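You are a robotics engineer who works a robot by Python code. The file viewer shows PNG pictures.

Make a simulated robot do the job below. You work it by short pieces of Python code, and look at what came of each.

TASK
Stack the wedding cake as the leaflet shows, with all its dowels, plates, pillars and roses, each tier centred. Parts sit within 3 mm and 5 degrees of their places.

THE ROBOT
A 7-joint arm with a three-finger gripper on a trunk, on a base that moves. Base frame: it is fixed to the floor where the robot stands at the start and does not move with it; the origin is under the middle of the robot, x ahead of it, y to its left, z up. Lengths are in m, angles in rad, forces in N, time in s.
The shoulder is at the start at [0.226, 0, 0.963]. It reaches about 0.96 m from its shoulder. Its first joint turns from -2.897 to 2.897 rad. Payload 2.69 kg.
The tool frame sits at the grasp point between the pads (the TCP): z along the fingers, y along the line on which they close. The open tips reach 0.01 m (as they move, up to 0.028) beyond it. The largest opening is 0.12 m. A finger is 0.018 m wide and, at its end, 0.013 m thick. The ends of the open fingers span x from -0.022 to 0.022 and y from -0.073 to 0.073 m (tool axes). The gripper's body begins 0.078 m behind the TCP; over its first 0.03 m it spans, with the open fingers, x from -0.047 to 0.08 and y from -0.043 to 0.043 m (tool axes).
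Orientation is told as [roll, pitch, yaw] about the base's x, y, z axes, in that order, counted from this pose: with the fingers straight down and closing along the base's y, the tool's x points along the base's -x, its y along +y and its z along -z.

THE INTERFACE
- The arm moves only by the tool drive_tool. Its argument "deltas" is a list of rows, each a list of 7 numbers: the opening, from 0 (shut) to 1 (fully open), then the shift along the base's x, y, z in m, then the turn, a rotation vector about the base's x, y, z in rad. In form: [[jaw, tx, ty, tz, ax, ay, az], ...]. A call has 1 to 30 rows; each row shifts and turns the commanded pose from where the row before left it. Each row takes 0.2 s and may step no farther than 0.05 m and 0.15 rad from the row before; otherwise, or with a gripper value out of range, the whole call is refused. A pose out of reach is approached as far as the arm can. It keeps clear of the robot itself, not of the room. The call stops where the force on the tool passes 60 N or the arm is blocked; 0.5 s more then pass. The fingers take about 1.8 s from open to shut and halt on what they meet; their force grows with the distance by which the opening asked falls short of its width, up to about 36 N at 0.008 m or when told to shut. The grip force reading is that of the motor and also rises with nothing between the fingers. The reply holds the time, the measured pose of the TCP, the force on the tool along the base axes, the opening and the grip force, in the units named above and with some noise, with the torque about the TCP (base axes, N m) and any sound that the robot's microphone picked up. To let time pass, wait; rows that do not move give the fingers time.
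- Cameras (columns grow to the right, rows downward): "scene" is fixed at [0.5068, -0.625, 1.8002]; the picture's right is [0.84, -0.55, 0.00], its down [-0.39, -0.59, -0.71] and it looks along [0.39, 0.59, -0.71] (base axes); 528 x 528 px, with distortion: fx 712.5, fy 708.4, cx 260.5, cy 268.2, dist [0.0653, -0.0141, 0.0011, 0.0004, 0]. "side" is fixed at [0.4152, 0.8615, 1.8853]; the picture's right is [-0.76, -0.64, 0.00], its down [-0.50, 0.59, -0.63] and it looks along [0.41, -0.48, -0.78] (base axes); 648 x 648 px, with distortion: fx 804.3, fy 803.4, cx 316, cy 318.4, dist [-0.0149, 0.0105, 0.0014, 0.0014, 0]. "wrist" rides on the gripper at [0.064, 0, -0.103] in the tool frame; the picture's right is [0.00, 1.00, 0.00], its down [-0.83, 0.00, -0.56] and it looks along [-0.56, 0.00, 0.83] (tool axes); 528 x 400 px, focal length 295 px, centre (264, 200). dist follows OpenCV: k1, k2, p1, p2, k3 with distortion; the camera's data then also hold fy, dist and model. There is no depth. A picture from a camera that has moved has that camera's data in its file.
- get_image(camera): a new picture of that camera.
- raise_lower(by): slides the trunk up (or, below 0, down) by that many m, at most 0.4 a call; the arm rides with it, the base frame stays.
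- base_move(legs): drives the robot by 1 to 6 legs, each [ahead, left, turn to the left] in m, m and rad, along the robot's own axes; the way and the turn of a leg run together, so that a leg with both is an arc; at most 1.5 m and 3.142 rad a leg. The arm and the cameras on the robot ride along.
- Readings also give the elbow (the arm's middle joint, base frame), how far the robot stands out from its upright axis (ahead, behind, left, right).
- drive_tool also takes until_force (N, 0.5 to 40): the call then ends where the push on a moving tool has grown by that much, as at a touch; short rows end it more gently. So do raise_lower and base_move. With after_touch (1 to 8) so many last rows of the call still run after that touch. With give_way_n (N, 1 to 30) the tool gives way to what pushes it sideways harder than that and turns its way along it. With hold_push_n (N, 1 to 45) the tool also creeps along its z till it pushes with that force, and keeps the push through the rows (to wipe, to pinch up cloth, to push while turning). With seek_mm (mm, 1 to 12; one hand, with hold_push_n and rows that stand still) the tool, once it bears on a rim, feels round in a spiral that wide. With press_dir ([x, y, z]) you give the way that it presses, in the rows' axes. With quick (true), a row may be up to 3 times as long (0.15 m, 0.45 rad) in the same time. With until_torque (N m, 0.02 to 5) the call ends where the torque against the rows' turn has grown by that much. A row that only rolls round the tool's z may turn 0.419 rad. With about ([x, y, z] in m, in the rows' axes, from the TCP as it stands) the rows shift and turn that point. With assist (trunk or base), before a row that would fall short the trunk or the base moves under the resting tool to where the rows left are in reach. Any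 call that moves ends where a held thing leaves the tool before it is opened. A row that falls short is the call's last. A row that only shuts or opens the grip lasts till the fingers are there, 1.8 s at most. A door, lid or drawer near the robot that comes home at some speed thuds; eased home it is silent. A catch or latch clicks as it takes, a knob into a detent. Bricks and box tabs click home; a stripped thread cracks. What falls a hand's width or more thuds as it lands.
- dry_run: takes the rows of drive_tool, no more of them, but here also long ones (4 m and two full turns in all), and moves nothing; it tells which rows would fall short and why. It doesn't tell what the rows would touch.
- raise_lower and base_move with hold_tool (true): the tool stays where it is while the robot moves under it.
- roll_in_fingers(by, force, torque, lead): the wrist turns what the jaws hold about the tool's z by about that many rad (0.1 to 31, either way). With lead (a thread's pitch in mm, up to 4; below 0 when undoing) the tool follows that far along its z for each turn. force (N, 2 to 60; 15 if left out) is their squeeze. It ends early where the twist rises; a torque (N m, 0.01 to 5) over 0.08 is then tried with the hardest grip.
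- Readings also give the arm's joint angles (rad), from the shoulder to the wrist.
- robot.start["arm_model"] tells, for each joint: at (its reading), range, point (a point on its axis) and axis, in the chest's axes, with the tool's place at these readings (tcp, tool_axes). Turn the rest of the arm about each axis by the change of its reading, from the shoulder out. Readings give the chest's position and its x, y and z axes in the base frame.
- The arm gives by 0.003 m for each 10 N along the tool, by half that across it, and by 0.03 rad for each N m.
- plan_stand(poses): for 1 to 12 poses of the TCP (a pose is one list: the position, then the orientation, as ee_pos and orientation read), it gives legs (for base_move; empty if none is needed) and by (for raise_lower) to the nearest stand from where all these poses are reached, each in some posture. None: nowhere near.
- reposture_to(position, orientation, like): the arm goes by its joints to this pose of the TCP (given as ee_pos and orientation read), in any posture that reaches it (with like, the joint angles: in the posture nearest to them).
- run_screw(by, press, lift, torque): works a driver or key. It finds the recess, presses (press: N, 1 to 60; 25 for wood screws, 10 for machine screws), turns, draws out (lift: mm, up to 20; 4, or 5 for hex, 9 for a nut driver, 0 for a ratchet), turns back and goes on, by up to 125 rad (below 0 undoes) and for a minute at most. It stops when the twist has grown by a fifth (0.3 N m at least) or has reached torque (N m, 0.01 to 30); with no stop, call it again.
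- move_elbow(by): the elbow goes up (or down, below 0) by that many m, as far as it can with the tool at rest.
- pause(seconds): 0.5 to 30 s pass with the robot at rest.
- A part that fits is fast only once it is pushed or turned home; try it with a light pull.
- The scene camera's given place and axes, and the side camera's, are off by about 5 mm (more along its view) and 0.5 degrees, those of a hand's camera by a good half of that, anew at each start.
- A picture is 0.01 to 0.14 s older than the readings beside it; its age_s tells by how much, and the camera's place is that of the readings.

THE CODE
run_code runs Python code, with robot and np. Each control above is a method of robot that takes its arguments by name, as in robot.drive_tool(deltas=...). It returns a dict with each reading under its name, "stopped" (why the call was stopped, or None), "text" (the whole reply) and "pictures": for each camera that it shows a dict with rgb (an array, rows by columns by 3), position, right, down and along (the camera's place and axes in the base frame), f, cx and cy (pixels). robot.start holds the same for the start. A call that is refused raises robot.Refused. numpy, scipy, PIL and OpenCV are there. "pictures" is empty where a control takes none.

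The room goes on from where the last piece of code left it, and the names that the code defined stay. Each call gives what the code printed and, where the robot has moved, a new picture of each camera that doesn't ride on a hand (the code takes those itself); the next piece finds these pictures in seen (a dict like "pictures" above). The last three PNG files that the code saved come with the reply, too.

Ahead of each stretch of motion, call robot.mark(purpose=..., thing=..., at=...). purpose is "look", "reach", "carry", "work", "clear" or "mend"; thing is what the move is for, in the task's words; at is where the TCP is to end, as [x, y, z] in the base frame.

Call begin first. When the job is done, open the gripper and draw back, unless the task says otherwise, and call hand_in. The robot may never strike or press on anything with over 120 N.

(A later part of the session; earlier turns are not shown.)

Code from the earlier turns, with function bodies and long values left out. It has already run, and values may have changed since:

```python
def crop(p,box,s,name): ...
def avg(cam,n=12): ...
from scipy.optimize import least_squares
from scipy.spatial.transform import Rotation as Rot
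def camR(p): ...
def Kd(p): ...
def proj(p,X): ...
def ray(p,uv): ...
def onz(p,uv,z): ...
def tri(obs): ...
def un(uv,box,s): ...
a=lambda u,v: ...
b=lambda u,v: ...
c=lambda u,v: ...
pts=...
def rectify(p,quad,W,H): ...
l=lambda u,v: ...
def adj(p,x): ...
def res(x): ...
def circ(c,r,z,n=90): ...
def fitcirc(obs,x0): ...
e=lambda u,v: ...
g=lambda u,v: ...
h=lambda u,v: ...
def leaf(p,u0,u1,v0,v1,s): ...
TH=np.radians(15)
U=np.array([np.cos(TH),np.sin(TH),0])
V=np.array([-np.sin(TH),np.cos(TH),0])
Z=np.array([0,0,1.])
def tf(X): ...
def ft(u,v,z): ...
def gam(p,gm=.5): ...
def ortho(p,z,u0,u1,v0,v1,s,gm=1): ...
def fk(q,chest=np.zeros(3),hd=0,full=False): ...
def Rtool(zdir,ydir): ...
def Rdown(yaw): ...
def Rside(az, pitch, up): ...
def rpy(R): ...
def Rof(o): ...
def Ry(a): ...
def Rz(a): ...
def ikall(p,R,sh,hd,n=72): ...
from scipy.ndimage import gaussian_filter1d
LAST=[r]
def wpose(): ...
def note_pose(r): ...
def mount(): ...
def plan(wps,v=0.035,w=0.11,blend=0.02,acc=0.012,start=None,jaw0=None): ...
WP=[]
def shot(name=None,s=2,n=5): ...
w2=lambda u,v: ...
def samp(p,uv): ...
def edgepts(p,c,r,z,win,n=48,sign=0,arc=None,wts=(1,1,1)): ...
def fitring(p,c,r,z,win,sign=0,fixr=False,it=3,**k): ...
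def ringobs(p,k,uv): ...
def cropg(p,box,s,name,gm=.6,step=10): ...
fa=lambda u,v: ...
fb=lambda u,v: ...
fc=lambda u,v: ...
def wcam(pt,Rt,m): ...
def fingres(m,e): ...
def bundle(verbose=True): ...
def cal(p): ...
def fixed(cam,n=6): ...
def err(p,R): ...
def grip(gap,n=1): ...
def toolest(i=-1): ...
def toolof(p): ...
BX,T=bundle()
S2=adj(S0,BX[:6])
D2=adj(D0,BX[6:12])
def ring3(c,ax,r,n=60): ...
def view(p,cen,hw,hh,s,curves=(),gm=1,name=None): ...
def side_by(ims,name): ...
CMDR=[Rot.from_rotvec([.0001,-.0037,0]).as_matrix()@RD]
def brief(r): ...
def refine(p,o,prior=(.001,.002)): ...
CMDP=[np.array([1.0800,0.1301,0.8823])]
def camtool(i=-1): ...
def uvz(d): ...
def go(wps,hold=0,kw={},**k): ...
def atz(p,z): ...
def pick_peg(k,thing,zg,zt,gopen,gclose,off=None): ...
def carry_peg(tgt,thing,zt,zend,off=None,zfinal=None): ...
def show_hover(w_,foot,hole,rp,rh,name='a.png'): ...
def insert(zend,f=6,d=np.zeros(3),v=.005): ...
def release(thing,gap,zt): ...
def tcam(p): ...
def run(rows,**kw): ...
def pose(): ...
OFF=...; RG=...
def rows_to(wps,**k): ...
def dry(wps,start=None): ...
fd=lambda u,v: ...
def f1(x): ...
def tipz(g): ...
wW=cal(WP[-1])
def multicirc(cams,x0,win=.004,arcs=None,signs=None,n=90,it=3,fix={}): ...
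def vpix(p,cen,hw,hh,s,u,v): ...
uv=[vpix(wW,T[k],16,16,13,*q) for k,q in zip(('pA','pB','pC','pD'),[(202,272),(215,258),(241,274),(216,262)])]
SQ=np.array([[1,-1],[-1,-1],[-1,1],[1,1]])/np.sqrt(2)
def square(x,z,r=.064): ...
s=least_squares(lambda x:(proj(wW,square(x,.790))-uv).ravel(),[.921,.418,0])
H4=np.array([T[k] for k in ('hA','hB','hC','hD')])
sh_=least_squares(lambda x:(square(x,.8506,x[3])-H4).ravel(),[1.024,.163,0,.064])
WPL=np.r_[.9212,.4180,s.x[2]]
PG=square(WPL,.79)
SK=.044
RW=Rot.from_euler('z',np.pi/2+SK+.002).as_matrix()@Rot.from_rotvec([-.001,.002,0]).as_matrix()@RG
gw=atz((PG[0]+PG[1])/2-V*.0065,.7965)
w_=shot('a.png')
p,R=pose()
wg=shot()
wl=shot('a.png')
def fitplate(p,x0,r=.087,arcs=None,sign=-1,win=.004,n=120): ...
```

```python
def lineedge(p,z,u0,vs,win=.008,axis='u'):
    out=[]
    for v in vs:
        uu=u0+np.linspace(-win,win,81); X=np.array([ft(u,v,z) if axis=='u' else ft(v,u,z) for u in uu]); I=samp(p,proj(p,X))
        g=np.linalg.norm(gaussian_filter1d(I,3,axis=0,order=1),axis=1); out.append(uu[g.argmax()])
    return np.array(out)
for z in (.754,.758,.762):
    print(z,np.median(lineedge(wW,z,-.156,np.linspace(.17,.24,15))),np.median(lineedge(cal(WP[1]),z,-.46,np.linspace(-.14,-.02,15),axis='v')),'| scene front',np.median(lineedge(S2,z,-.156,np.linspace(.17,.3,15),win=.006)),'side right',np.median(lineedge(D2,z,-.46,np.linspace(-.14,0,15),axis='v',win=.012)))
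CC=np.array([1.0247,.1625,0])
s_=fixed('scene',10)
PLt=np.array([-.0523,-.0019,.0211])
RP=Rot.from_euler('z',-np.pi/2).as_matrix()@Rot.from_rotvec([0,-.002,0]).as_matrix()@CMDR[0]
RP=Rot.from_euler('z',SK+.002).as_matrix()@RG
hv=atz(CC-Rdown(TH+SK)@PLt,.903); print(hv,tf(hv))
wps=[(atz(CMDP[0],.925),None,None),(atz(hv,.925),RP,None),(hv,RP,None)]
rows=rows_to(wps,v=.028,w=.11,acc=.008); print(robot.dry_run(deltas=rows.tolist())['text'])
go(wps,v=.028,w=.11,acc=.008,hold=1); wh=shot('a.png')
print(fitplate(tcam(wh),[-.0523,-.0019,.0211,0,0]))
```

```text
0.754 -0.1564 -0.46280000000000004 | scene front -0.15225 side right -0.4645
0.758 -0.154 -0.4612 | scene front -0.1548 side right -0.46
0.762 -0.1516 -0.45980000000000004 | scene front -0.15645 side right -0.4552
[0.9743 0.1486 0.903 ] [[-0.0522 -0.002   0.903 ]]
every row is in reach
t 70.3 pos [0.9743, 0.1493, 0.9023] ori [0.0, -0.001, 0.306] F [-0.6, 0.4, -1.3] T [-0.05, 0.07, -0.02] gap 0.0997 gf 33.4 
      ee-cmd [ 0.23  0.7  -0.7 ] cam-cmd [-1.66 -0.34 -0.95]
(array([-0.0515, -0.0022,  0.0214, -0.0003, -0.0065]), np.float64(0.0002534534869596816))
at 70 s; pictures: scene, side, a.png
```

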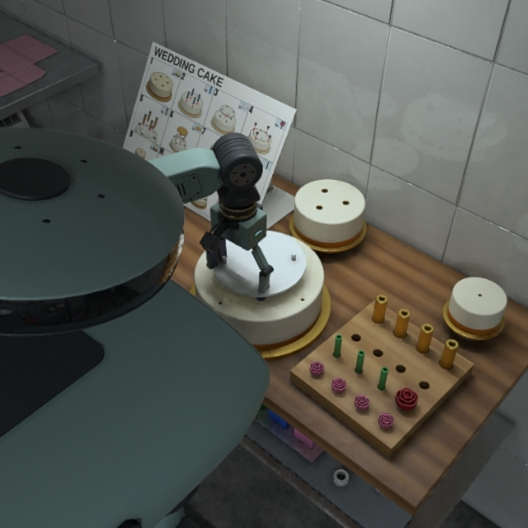

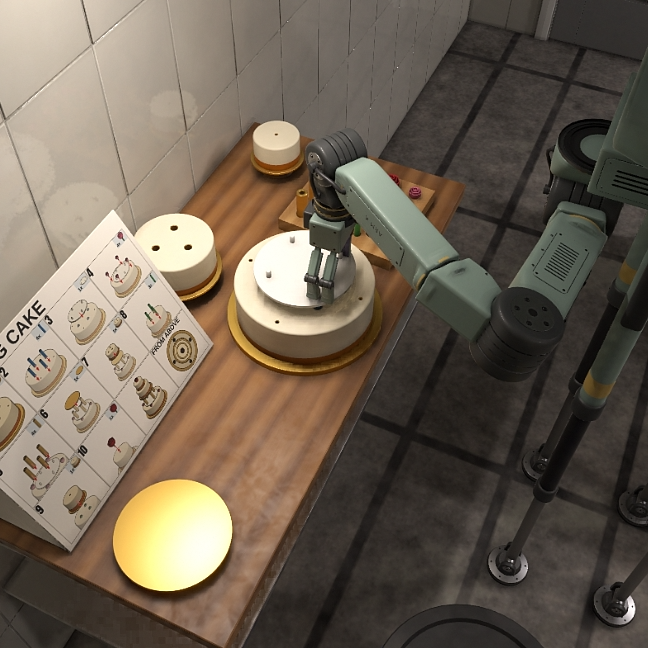

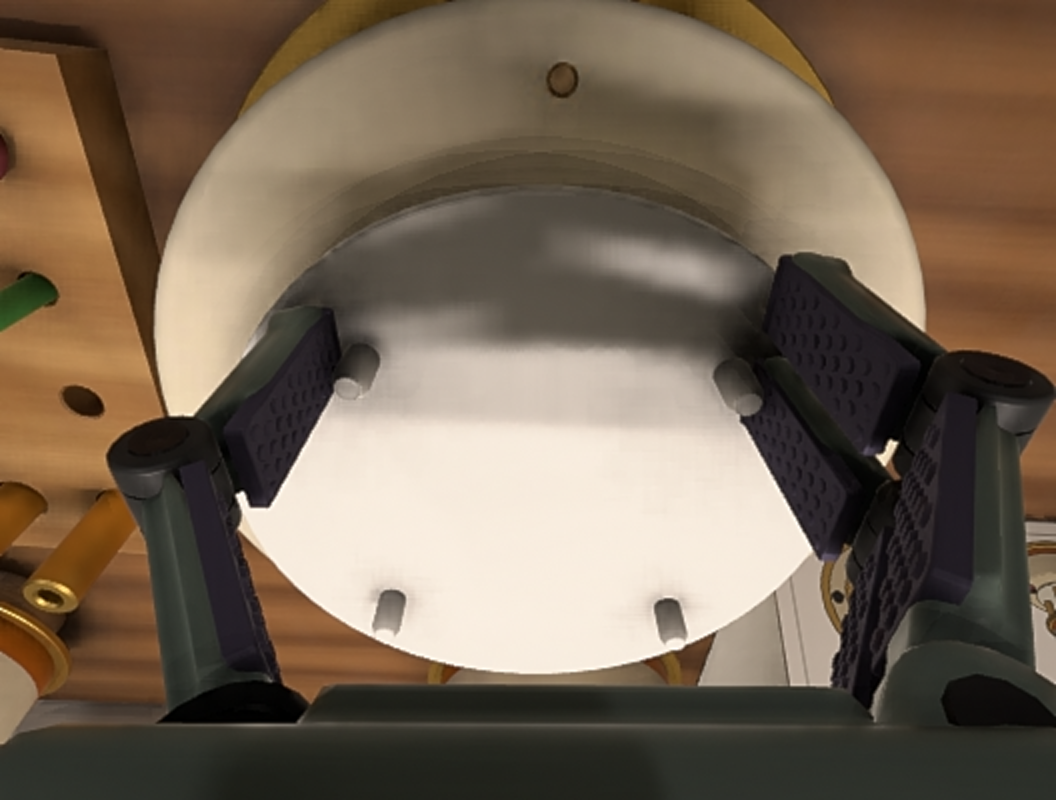

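```python
s_=fixed('scene',10); d_=fixed('side',10)
o={'rB':w2(562.5,79.5),'pil1':w2(51,596)}
c_=refine(wh,o,prior=(.0006,.0015))
print('cake rim in wrist',multicirc([c_],[1.0247,.1625,.1215,.8495],arcs=[(TH+np.pi*.6,TH+np.pi*1.4)],fix={3:.8495}), multicirc([S2,D2],[1.0247,.1625,.1215,.8495],fix={3:.8495}))
uvp=[w2(386,630),w2(347,387),w2(748,404),w2(676,640)]
s=least_squares(lambda x:(proj(c_,square(x,x[3]))-uvp).ravel(),[1.0247,.1625,0,.895]); print('pegs',s.x,s.fun.round(1),uvz(np.r_[s.x[:2],0]-CC))
p,R=pose(); pc_=p+R@PLt; print('by pose',pc_,uvz(pc_-CC))
x,e=multicirc([s_,d_],[pc_[0],pc_[1],.087,pc_[2]],win=.003); print('fixed',x,e,uvz(np.r_[x[:2],0]-CC))
cv=[circ(CC,.087,pc_[2],120)]+[ring3(q,Z,.004,12) for q in square(np.r_[CC[:2],.0017],pc_[2]+.013)]
side_by([view(s_,pc_,62,55,7,cv),view(d_,pc_,62,55,7,cv)],'a.png')
side_by([view(s_,T['hB'],20,20,20,[ring3(T['hB']+Z*.005,Z,.008,20)],gm=.6),view(d_,T['hC'],20,20,20,[ring3(T['hC']+Z*.005,Z,.008,20)],gm=.6)],'b.png')
```

```text
refine [ -4.79  -1.63  12.95 -14.5  -11.74 -71.08] 11.929409281690226
cake rim in wrist (array([1.0212, 0.1587, 0.1174, 0.8495]), np.float64(0.0006326207140966017)) (array([1.0249, 0.1625, 0.1215, 0.8495]), np.float64(0.00023783725842639603))
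pegs [ 1.023   0.1512 -0.06    0.9084] [ 0.3 -0.1  0.2 -0.3 -0.4 -0.3  0.1  1. ] [ -4.58 -10.43   0.  ]
by pose [1.0242 0.1626 0.8813] [ -0.41   0.26 881.29]
fixed [1.0247 0.1619 0.0869 0.8816] 0.000675407273447462 [-0.21 -0.59  0.  ]
at 70 s; pictures: a.png, b.png
```

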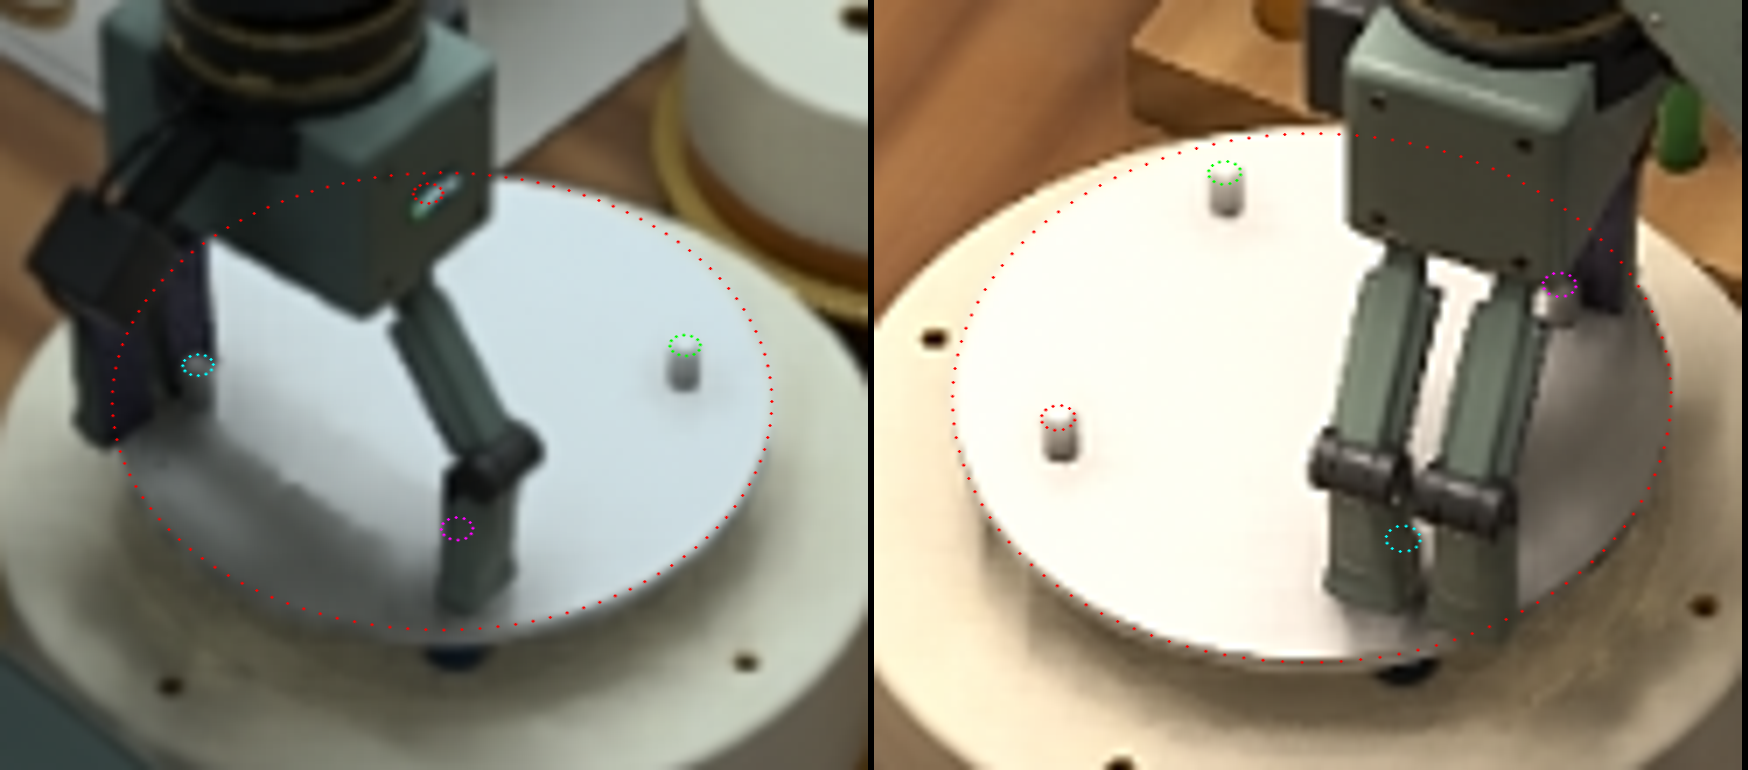

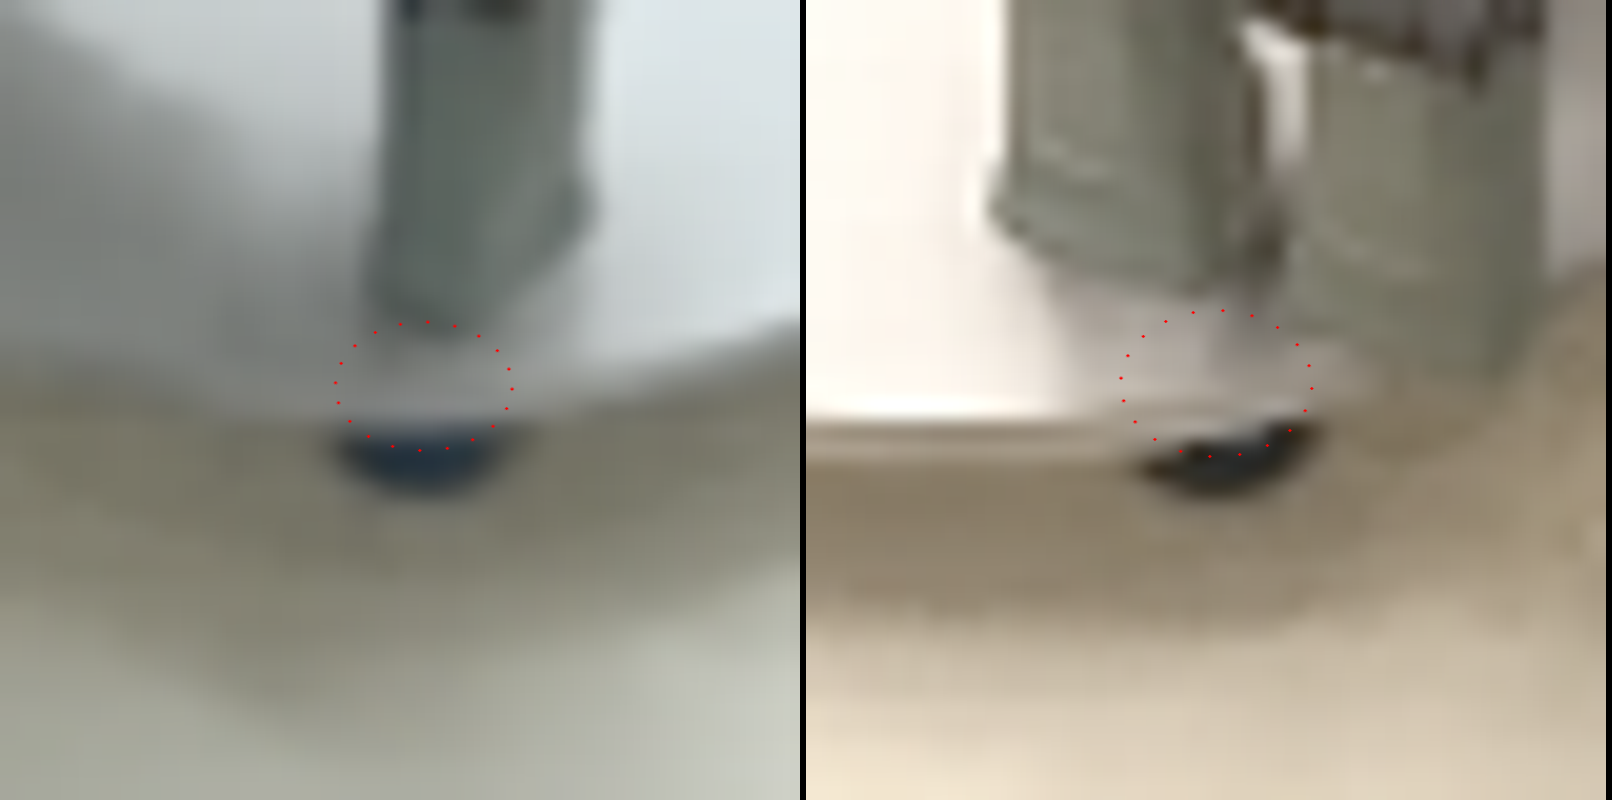

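```python
c_=refine(wh,{'rB':w2(562.5,79.5),'pil0':w2(51,596)},prior=(.0006,.0015))
s=least_squares(lambda x:(proj(c_,square(x,x[3]))-uvp).ravel(),[1.0247,.1625,0,.895]); print('pegs',s.x,s.fun.round(1),uvz(np.r_[s.x[:2],0]-CC))
d=np.r_[CC[:2]-s.x[:2],0]*.6
if np.linalg.norm(d)<.001 and abs(s.x[2])<.012:
    r=insert(.879,f=4,d=d,v=.003); w_=shot('a.png'); print(fitplate(tcam(w_),[-.0523,-.0019,.0211,0,0]))
```

```text
refine [-0.3  -0.5   0.09 -0.61  0.06 -0.18] 0.07839394733073846
pegs [1.0239 0.1622 0.005  0.8946] [-0.2  1.1  1.  -0.3 -0.5 -1.1 -0.4  0.6] [-0.86 -0.09  0.  ]
t 72.7 pos [0.9743, 0.1499, 0.8823] ori [-0.001, -0.002, 0.306] F [-0.2, -0.6, 0.9] T [-0.01, 0.08, 0.01] gap 0.0997 gf 33.2 STOP stopped in row 8: the force on the tool changed by as much as was asked; the commanded pose now lies on the row's line, as far along as the tool got
   > stopped in row 8: the force on the tool changed by as much as was asked; the commanded pose now lies on the row's line, as far along as the tool got
(array([-0.0518, -0.0018,  0.0216,  0.0032, -0.004 ]), np.float64(0.00027265506713059634))
at 73 s; pictures: scene, side, a.png
```

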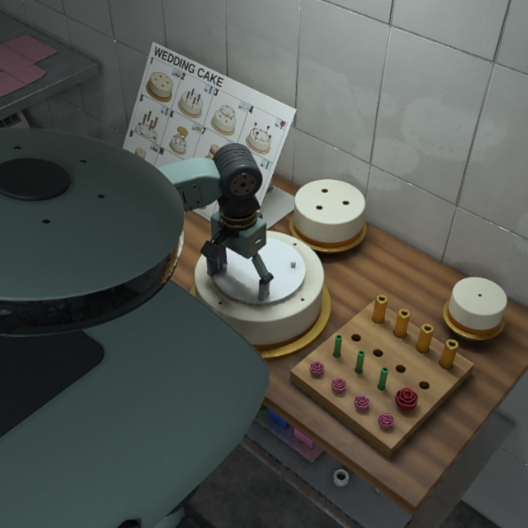

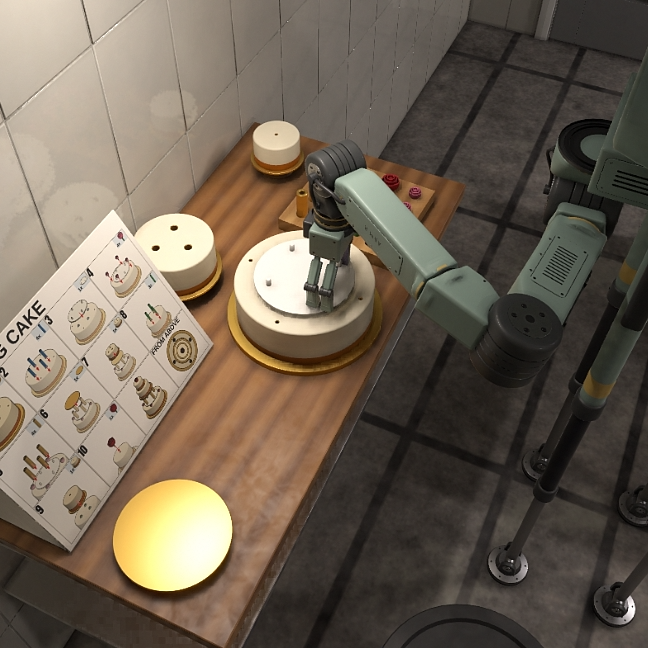

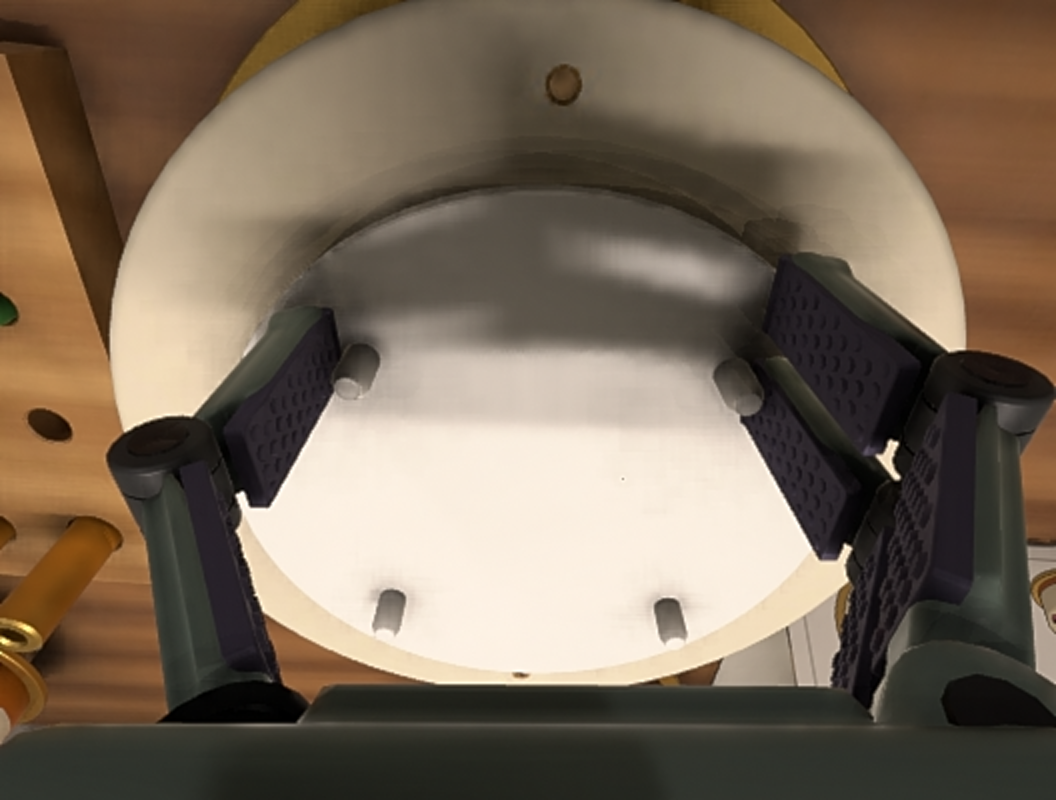

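```python
release('white plate',.108,.915)
g=atz(T['ros0']+OFF,.862); robot.mark(purpose='reach',thing='pink rose',at=atz(g,.819).tolist())
go([(atz(CMDP[0],.925),None,.104),(atz(g,.925),RG,.042),(g,RG,.040)],v=.03,hold=1); wr=shot('a.png')
s_=fixed('scene',10); d_=fixed('side',10)
print('plate',multicirc([s_,d_],[1.0247,.1625,.087,.861],win=.003))
cv=[circ(CC,.087,.861,120)]+[ring3(q,Z,.004,12) for q in square(np.r_[CC[:2],.0017],.874)]
side_by([view(s_,atz(CC,.86),62,55,7,cv),view(d_,atz(CC,.86),62,55,7,cv)],'b.png')
```

```text
t 73.2 pos [0.9743, 0.15, 0.8822] ori [-0.001, -0.002, 0.306] F [0.2, 0.5, 0.4] T [0.02, 0.01, 0.02] gap 0.1078 gf 0.1 
   > mean force: [0.03, 0.12, 0.21]
      ee-cmd [-0.05  0.32  0.29] cam-cmd [ 0.17 -0.32 -0.61]
t 76.3 pos [1.0061, -0.0484, 0.8615] ori [0.002, -0.003, 0.266] F [-0.7, 0.0, -0.1] T [0.02, 0.0, 0.0] gap 0.0403 gf 0.1 
      ee-cmd [-1.65  0.03 -0.5 ] cam-cmd [ 0.63  0.42 -0.37]
plate (array([1.0251, 0.1625, 0.0868, 0.8612]), np.float64(0.00024599905156775376))
at 76 s; pictures: scene, side, a.png, b.png
```

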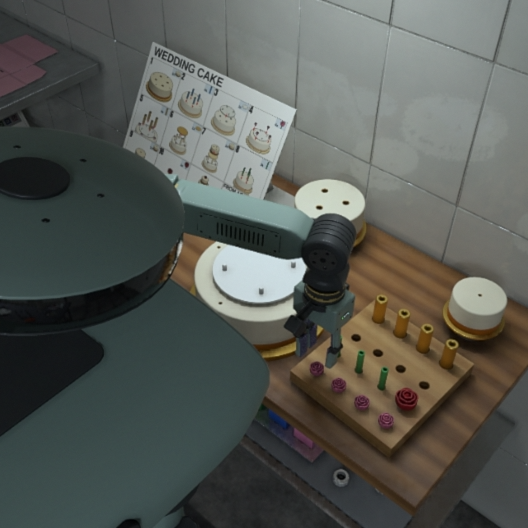

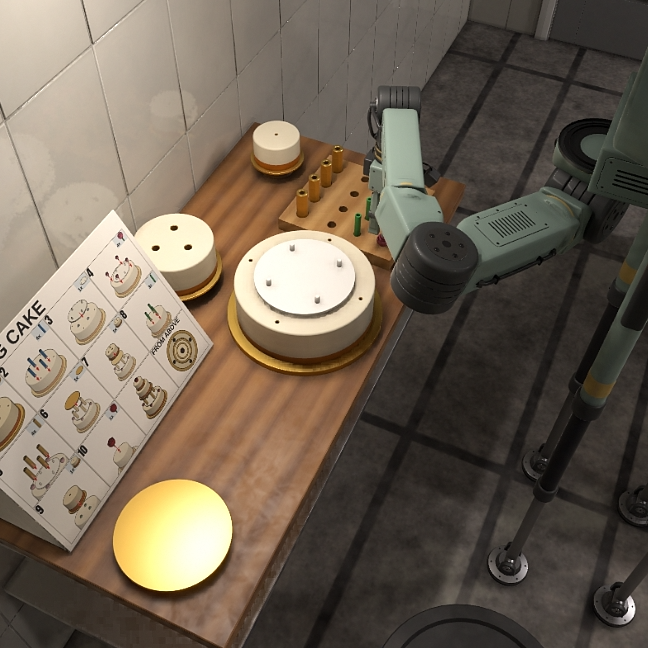

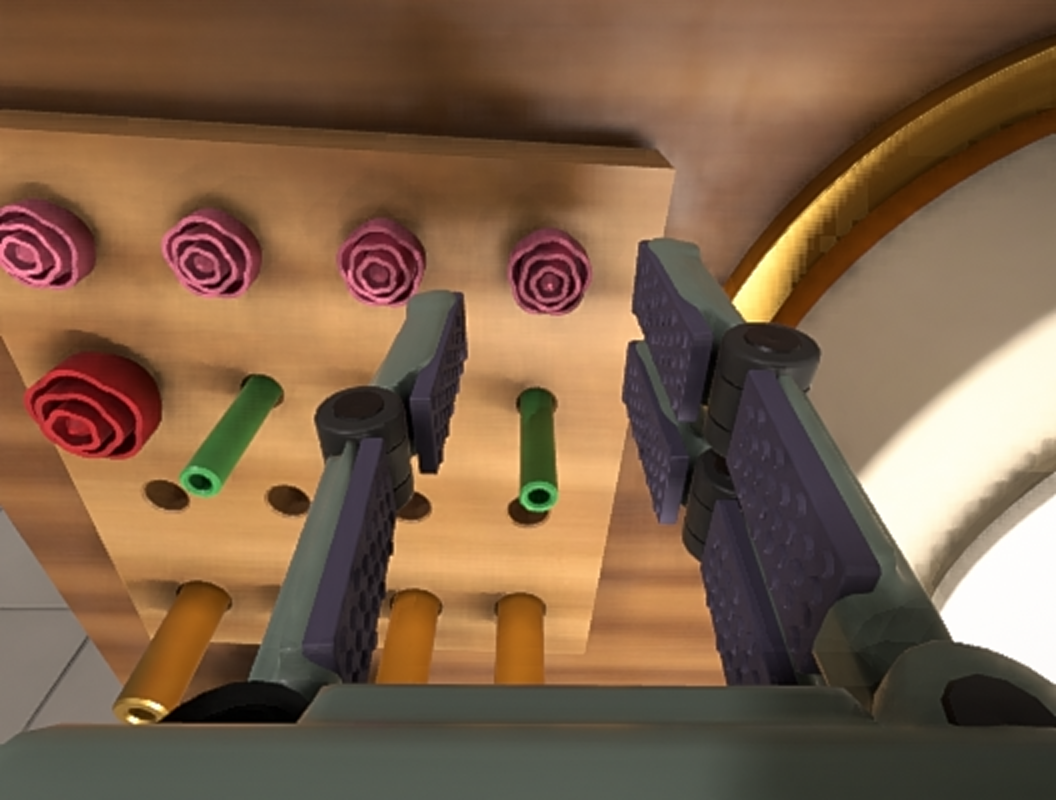

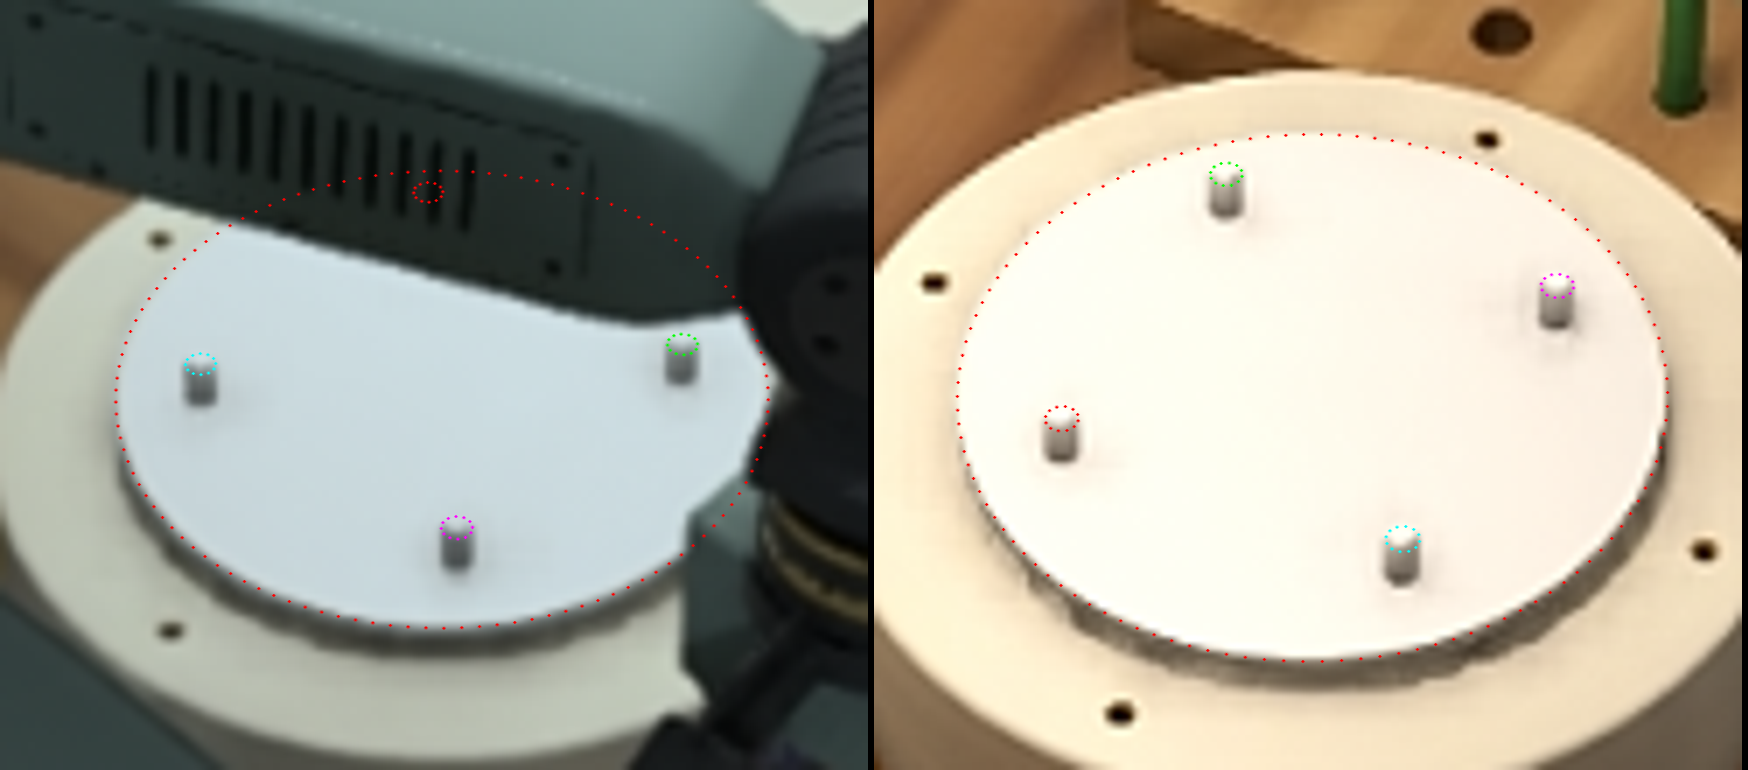

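```python
c_=refine(wr,{'grn0':w2(539,495),'grn2':w2(201,480),'pil3':w2(141,710)},prior=(.0006,.0015))
ims=[view(c_,T[k],28,28,8,[ring3(T[k],Z,.001,8)],gm=.8) for k in ('ros0','ros1','ros2','red')]; side_by(ims,'a.png')
c1=cal(WP[1]); ims=[view(c1,T[k],20,20,9,[ring3(T[k],Z,.001,8)],gm=.8) for k in ('ros0','ros1','ros2','ros3','red')]; side_by(ims,'b.png')
prof=lambda k,L:[ring3(atz(T[k],z),Z,r,20) for z,r in L]
side_by([view(S2,T['ros3'],14,14,22,prof('ros3',[(.7855,.002),(.797,.0125)]),gm=.7),view(D2,T['ros0'],14,14,22,prof('ros0',[(.7855,.002),(.797,.0125)]),gm=.7),view(S2,T['red'],16,16,19,prof('red',[(.7855,.002),(.805,.02)]),gm=.7)],'c.png')
print([ (k,tri([(S2,np.array(pts[k][0])),(D2,np.array(pts[k][1]))])[0]) for k in ('rk0','rk1','rk2')])
```

```text
refine [ 0.34 -0.56  1.06 -0.53 -0.94  1.25] 0.7753782468448946
[('rk0', array([ 0.9712, -0.02  ,  0.7867])), ('rk1', array([ 1.0171, -0.2339,  0.7853])), ('rk2', array([ 1.2514, -0.1839,  0.7851]))]
at 76 s; pictures: a.png, b.png, c.png
```

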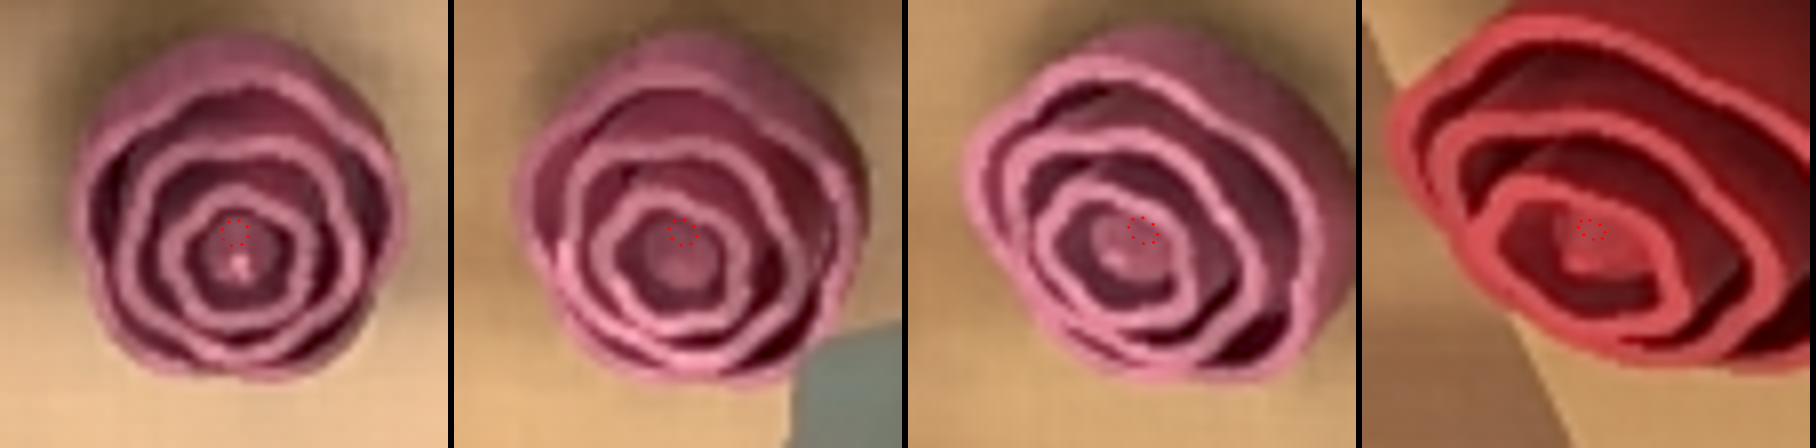

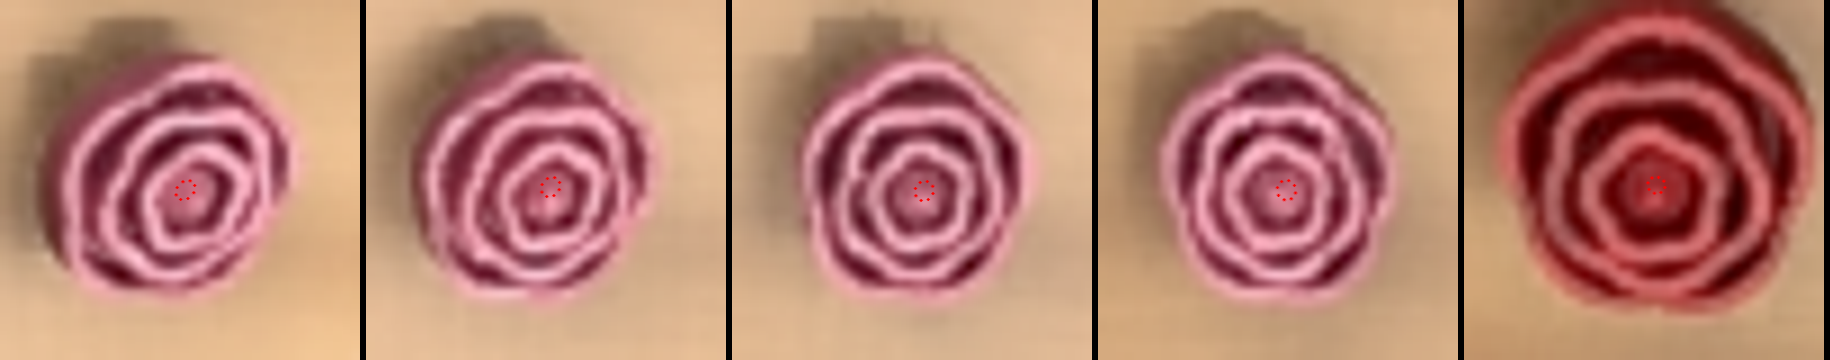

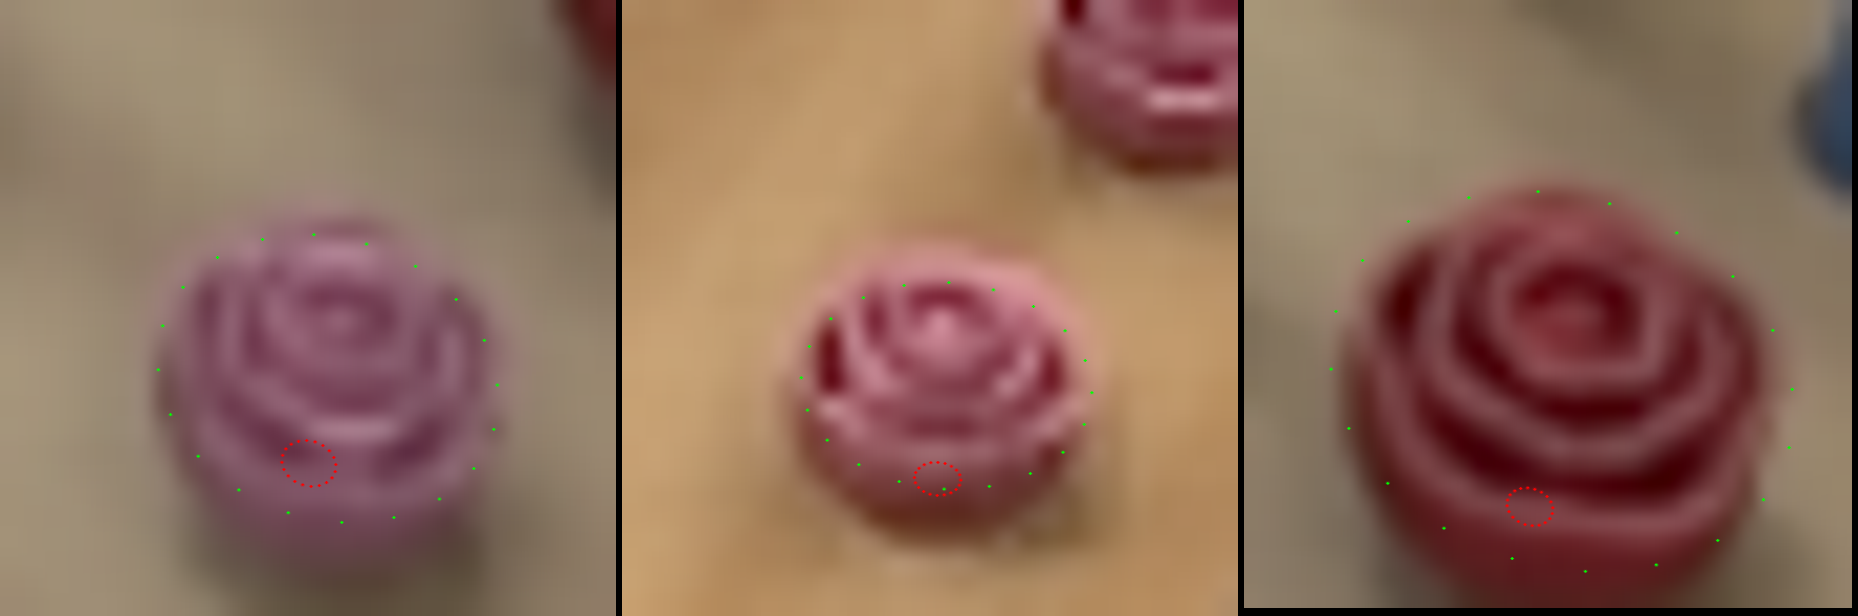

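```python
A={'ros0':(238,259),'ros1':(220,263),'ros2':(208,254),'red':(216,256)}; B={'ros0':(196,196),'ros1':(187,196),'ros2':(186,196),'ros3':(180,196),'red':(189,191)}
RS={}
for k in B:
    ob=[(c1,vpix(c1,T[k],20,20,9,*B[k]))]
    if k in A: ob.append((c_,vpix(c_,T[k],28,28,8,*A[k]))); X,e=tri(ob); print(k,X,tf(X),e)
    zz=.8055 if k!='red' else .8155
    RS[k]=np.mean([onz(p,uv,zz)[0] for p,uv in ob],0); print('   ',[tf(onz(p,uv,zz))[0] for p,uv in ob],tf(T[k])[0])
print(c_['position']-cal(wr)['position'])
```

```text
ros0 [ 1.0077 -0.0474  0.8063] [[-0.0706 -0.1999  0.8063]] [array([0.1, 0.4]), array([-0.3, -0.6])]
    [array([-0.0708, -0.1998,  0.8055]), array([-0.0699, -0.1997,  0.8055])] [-0.0708 -0.1999  0.8028]
ros1 [ 1.0183 -0.0959  0.8061] [[-0.0729 -0.2496  0.8061]] [array([0.1, 0.5]), array([-0.3, -0.7])]
    [array([-0.0732, -0.2496,  0.8055]), array([-0.0722, -0.2496,  0.8055])] [-0.0737 -0.2493  0.8031]
ros2 [ 1.0291 -0.1452  0.8055] [[-0.0753 -0.2999  0.8055]] [array([0.1, 0.4]), array([-0.3, -0.6])]
    [array([-0.0757, -0.3   ,  0.8055]), array([-0.0749, -0.2999,  0.8055])] [-0.0756 -0.2991  0.8026]
    [array([-0.0781, -0.3497,  0.8055])] [-0.0781 -0.349   0.8024]
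red [ 1.0927 -0.1824  0.8151] [[-0.0235 -0.3523  0.8151]] [array([0.2, 0.5]), array([-0.4, -0.7])]
    [array([-0.0242, -0.3525,  0.8155]), array([-0.0232, -0.3519,  0.8155])] [-0.0239 -0.3523  0.8128]
[ 0.0003 -0.0006  0.0011]
at 76 s; pictures: none, as the robot has not moved
```

```python
for k,(u,v) in {'ros0':(-.0705,-.1998),'ros1':(-.0729,-.2497),'ros2':(-.0754,-.2998),'ros3':(-.0779,-.3497)}.items(): T[k]=ft(u,v,.8058)
T['red']=ft(-.0235,-.3522,.8152)
CMDP[0]=pose()[0]+.7*(c_['position']-cal(wr)['position'])
OFF=.0003*U-.0003*V
RG=Rot.from_rotvec([-.001,.002,-.003]).as_matrix()@RG
go([(atz(T['ros0']+OFF,.8185),RG,.038)],v=.015,acc=.008,hold=1); a_=shot()
grip(.021); b_=shot()
cvr=[ring3(np.array([0,.0003,.0127]),Z,.005,20)]
side_by([view(tcam(x),(276,170),50,45,8,cvr,gm=.7) for x in (a_,b_)],'b.png')
if LAST[0]['finger_force']>4:
    w_=carry_peg(T['rA'],'pink rose',.935,.916,zfinal=.891)
    cv=[ring3(T['rA'],Z,.0035,20)]
    side_by([view(tcam(w_),(276,150),40,50,8,cvr,gm=.7),view(fixed('scene'),T['rA']+Z*.02,18,25,16,cv,gm=.7),view(fixed('side'),T['rA']+Z*.02,18,25,16,cv,gm=.7)],'a.png')
```

```text
t 77.6 pos [1.0089, -0.0465, 0.8171] ori [0.001, -0.003, 0.265] F [-0.7, -0.6, -0.5] T [0.01, -0.01, -0.01] gap 0.0379 gf 0.1 
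      ee-cmd [ 0.94  0.73 -1.4 ] cam-cmd [-0.59  0.18 -0.67]
t 78.7 pos [1.009, -0.0466, 0.8171] ori [0.001, -0.003, 0.265] F [0.5, 0.5, 0.6] T [0.0, -0.01, 0.02] gap 0.0243 gf 9.8 
   > mean force: [0.08, 0.09, -0.04]
      ee-cmd [ 0.8   0.28 -0.68] cam-cmd [-0.77 -0.17  0.18]
t 81.1 pos [1.0508, 0.0608, 0.9156] ori [0.001, -0.001, 0.265] F [-0.5, 0.0, 0.7] T [0.0, 0.02, -0.01] gap 0.0243 gf 10.3 
      ee-cmd [-1.8   0.23 -0.4 ] cam-cmd [0.11 0.54 0.38]
at 81 s; pictures: scene, side, b.png, a.png
```

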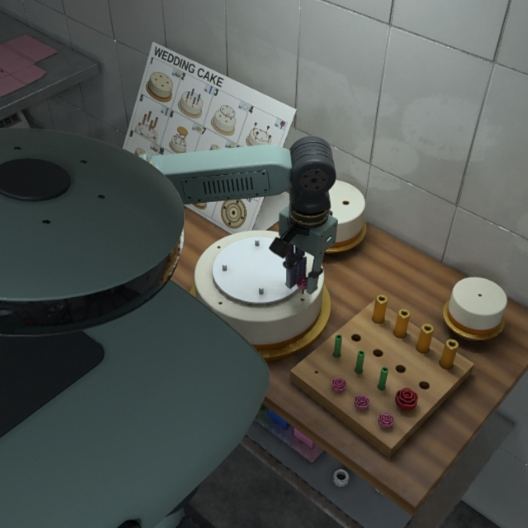

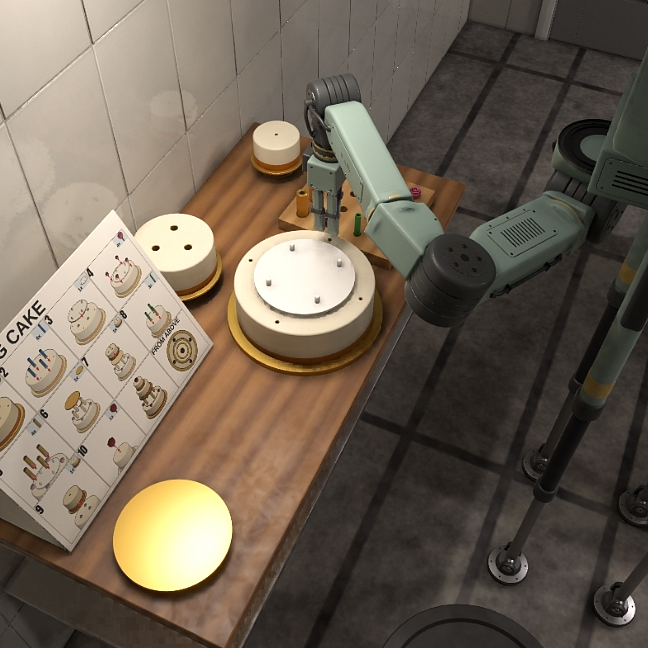

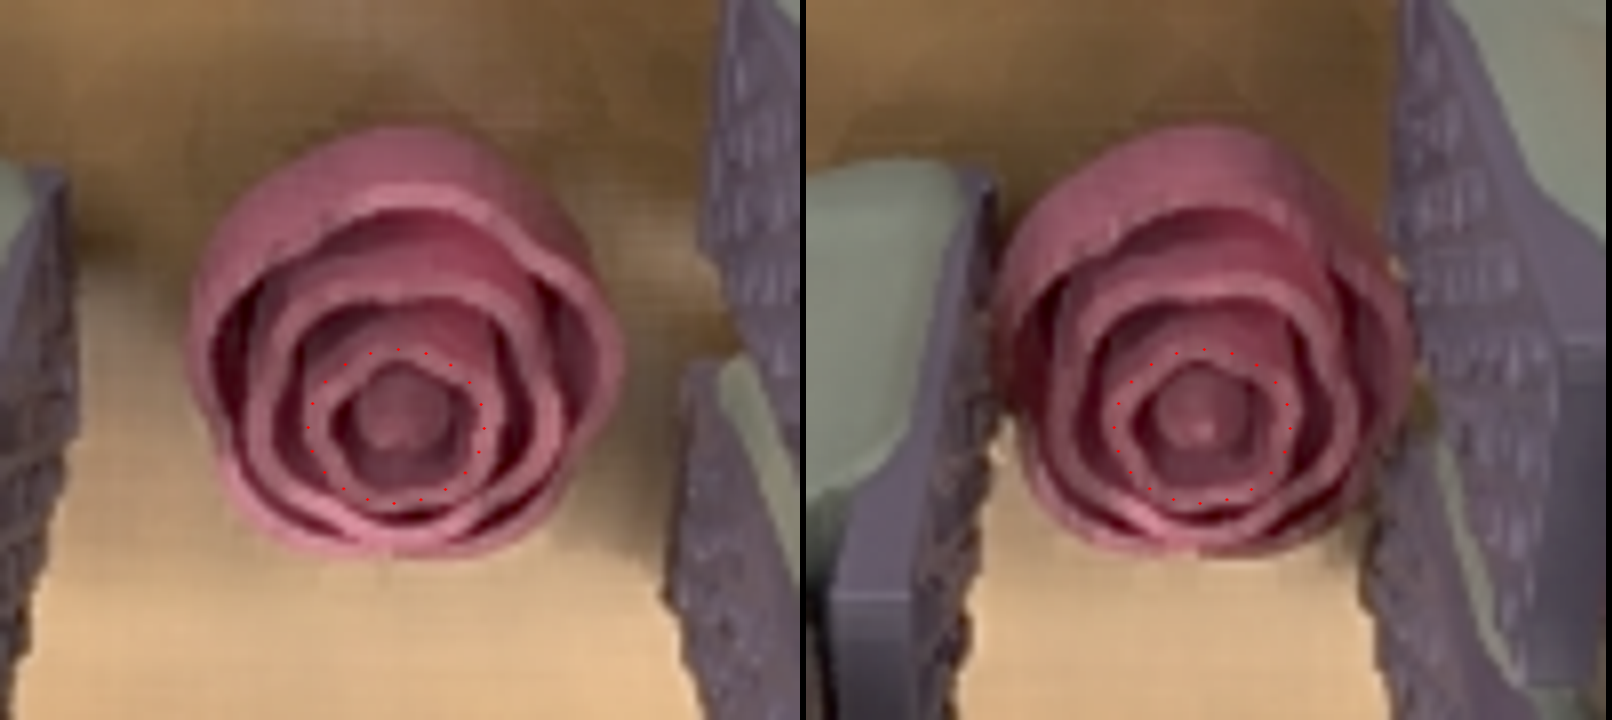

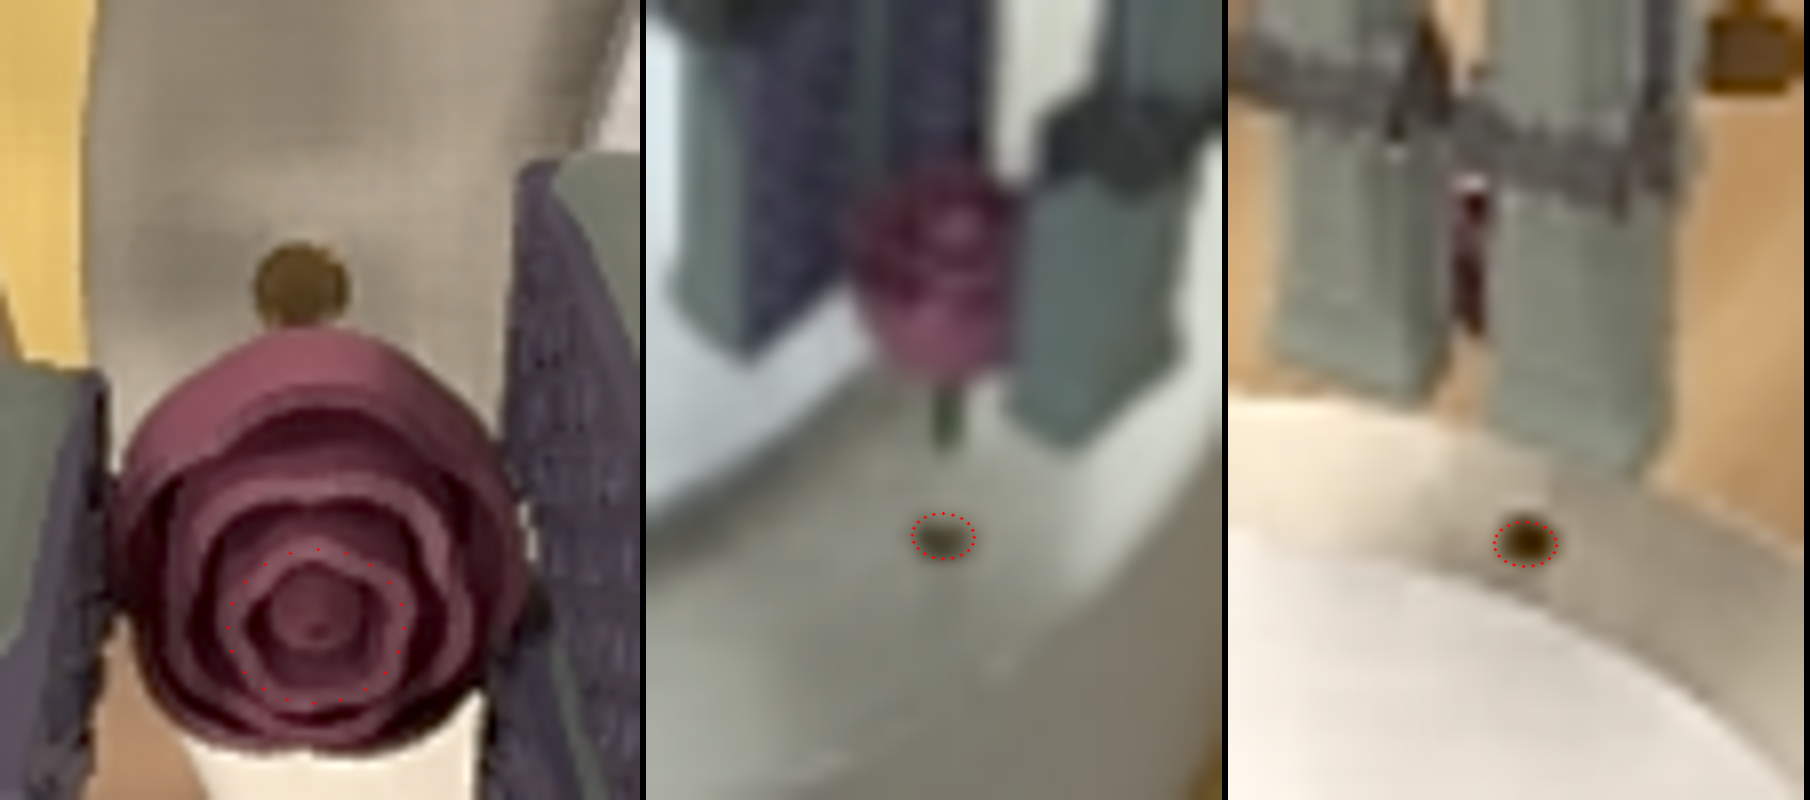

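```python
def hole_off(w_,hole,uv,part_t):
    """shift (world) that brings the tool-frame line through part_t over the hole seen at uv"""
    c=cal(w_); X=onz(c,uv,hole[2])[0]; p,R=w_['tool']; q=p+R@part_t; d=X-q; d[2]=0; print('hole seen',uvz(X-hole),'shift',uvz(d)); return d
def holeuv(w_,hole,r=.0036,win=.002,arc=None):
    c=cal(w_); o=fitring(c,hole,r,hole[2],win,sign=1,arc=arc); print('ring',o); return proj(c,np.r_[o[0][:2],hole[2]])[0]
def rose_t(p,uv,zg): return onz(tcam(p),uv,zg-.8058)[0]
rt=rose_t(w_,vpix(w_,(276,150),40,50,8,319,623),.8175); print(rt)
d=hole_off(w_,T['rA'],vpix(w_,(276,150),40,50,8,301,287),np.r_[rt[:2],.05])
if np.linalg.norm(d)<.002:
    r=insert(.8912,f=3,d=d,v=.004); w2_=shot()
    side_by([view(tcam(w2_),(276,150),40,50,8,cvr,gm=.7),view(fixed('scene'),T['rA']+Z*.02,18,25,16,cv,gm=.7),view(fixed('side'),T['rA']+Z*.02,18,25,16,cv,gm=.7)],'a.png')
```

```text
[0.0009 0.0004 0.0117]
hole seen [-0.27  0.74  0.  ] shift [1.11 0.24 0.  ]
t 82.9 pos [1.0527, 0.0613, 0.8906] ori [0.001, -0.003, 0.265] F [-0.5, -0.1, -0.6] T [-0.02, -0.01, 0.02] gap 0.0243 gf 9.9 
      ee-cmd [-0.28 -0.25 -0.6 ] cam-cmd [-0.57  1.16  0.29]
at 83 s; pictures: scene, side, a.png
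```

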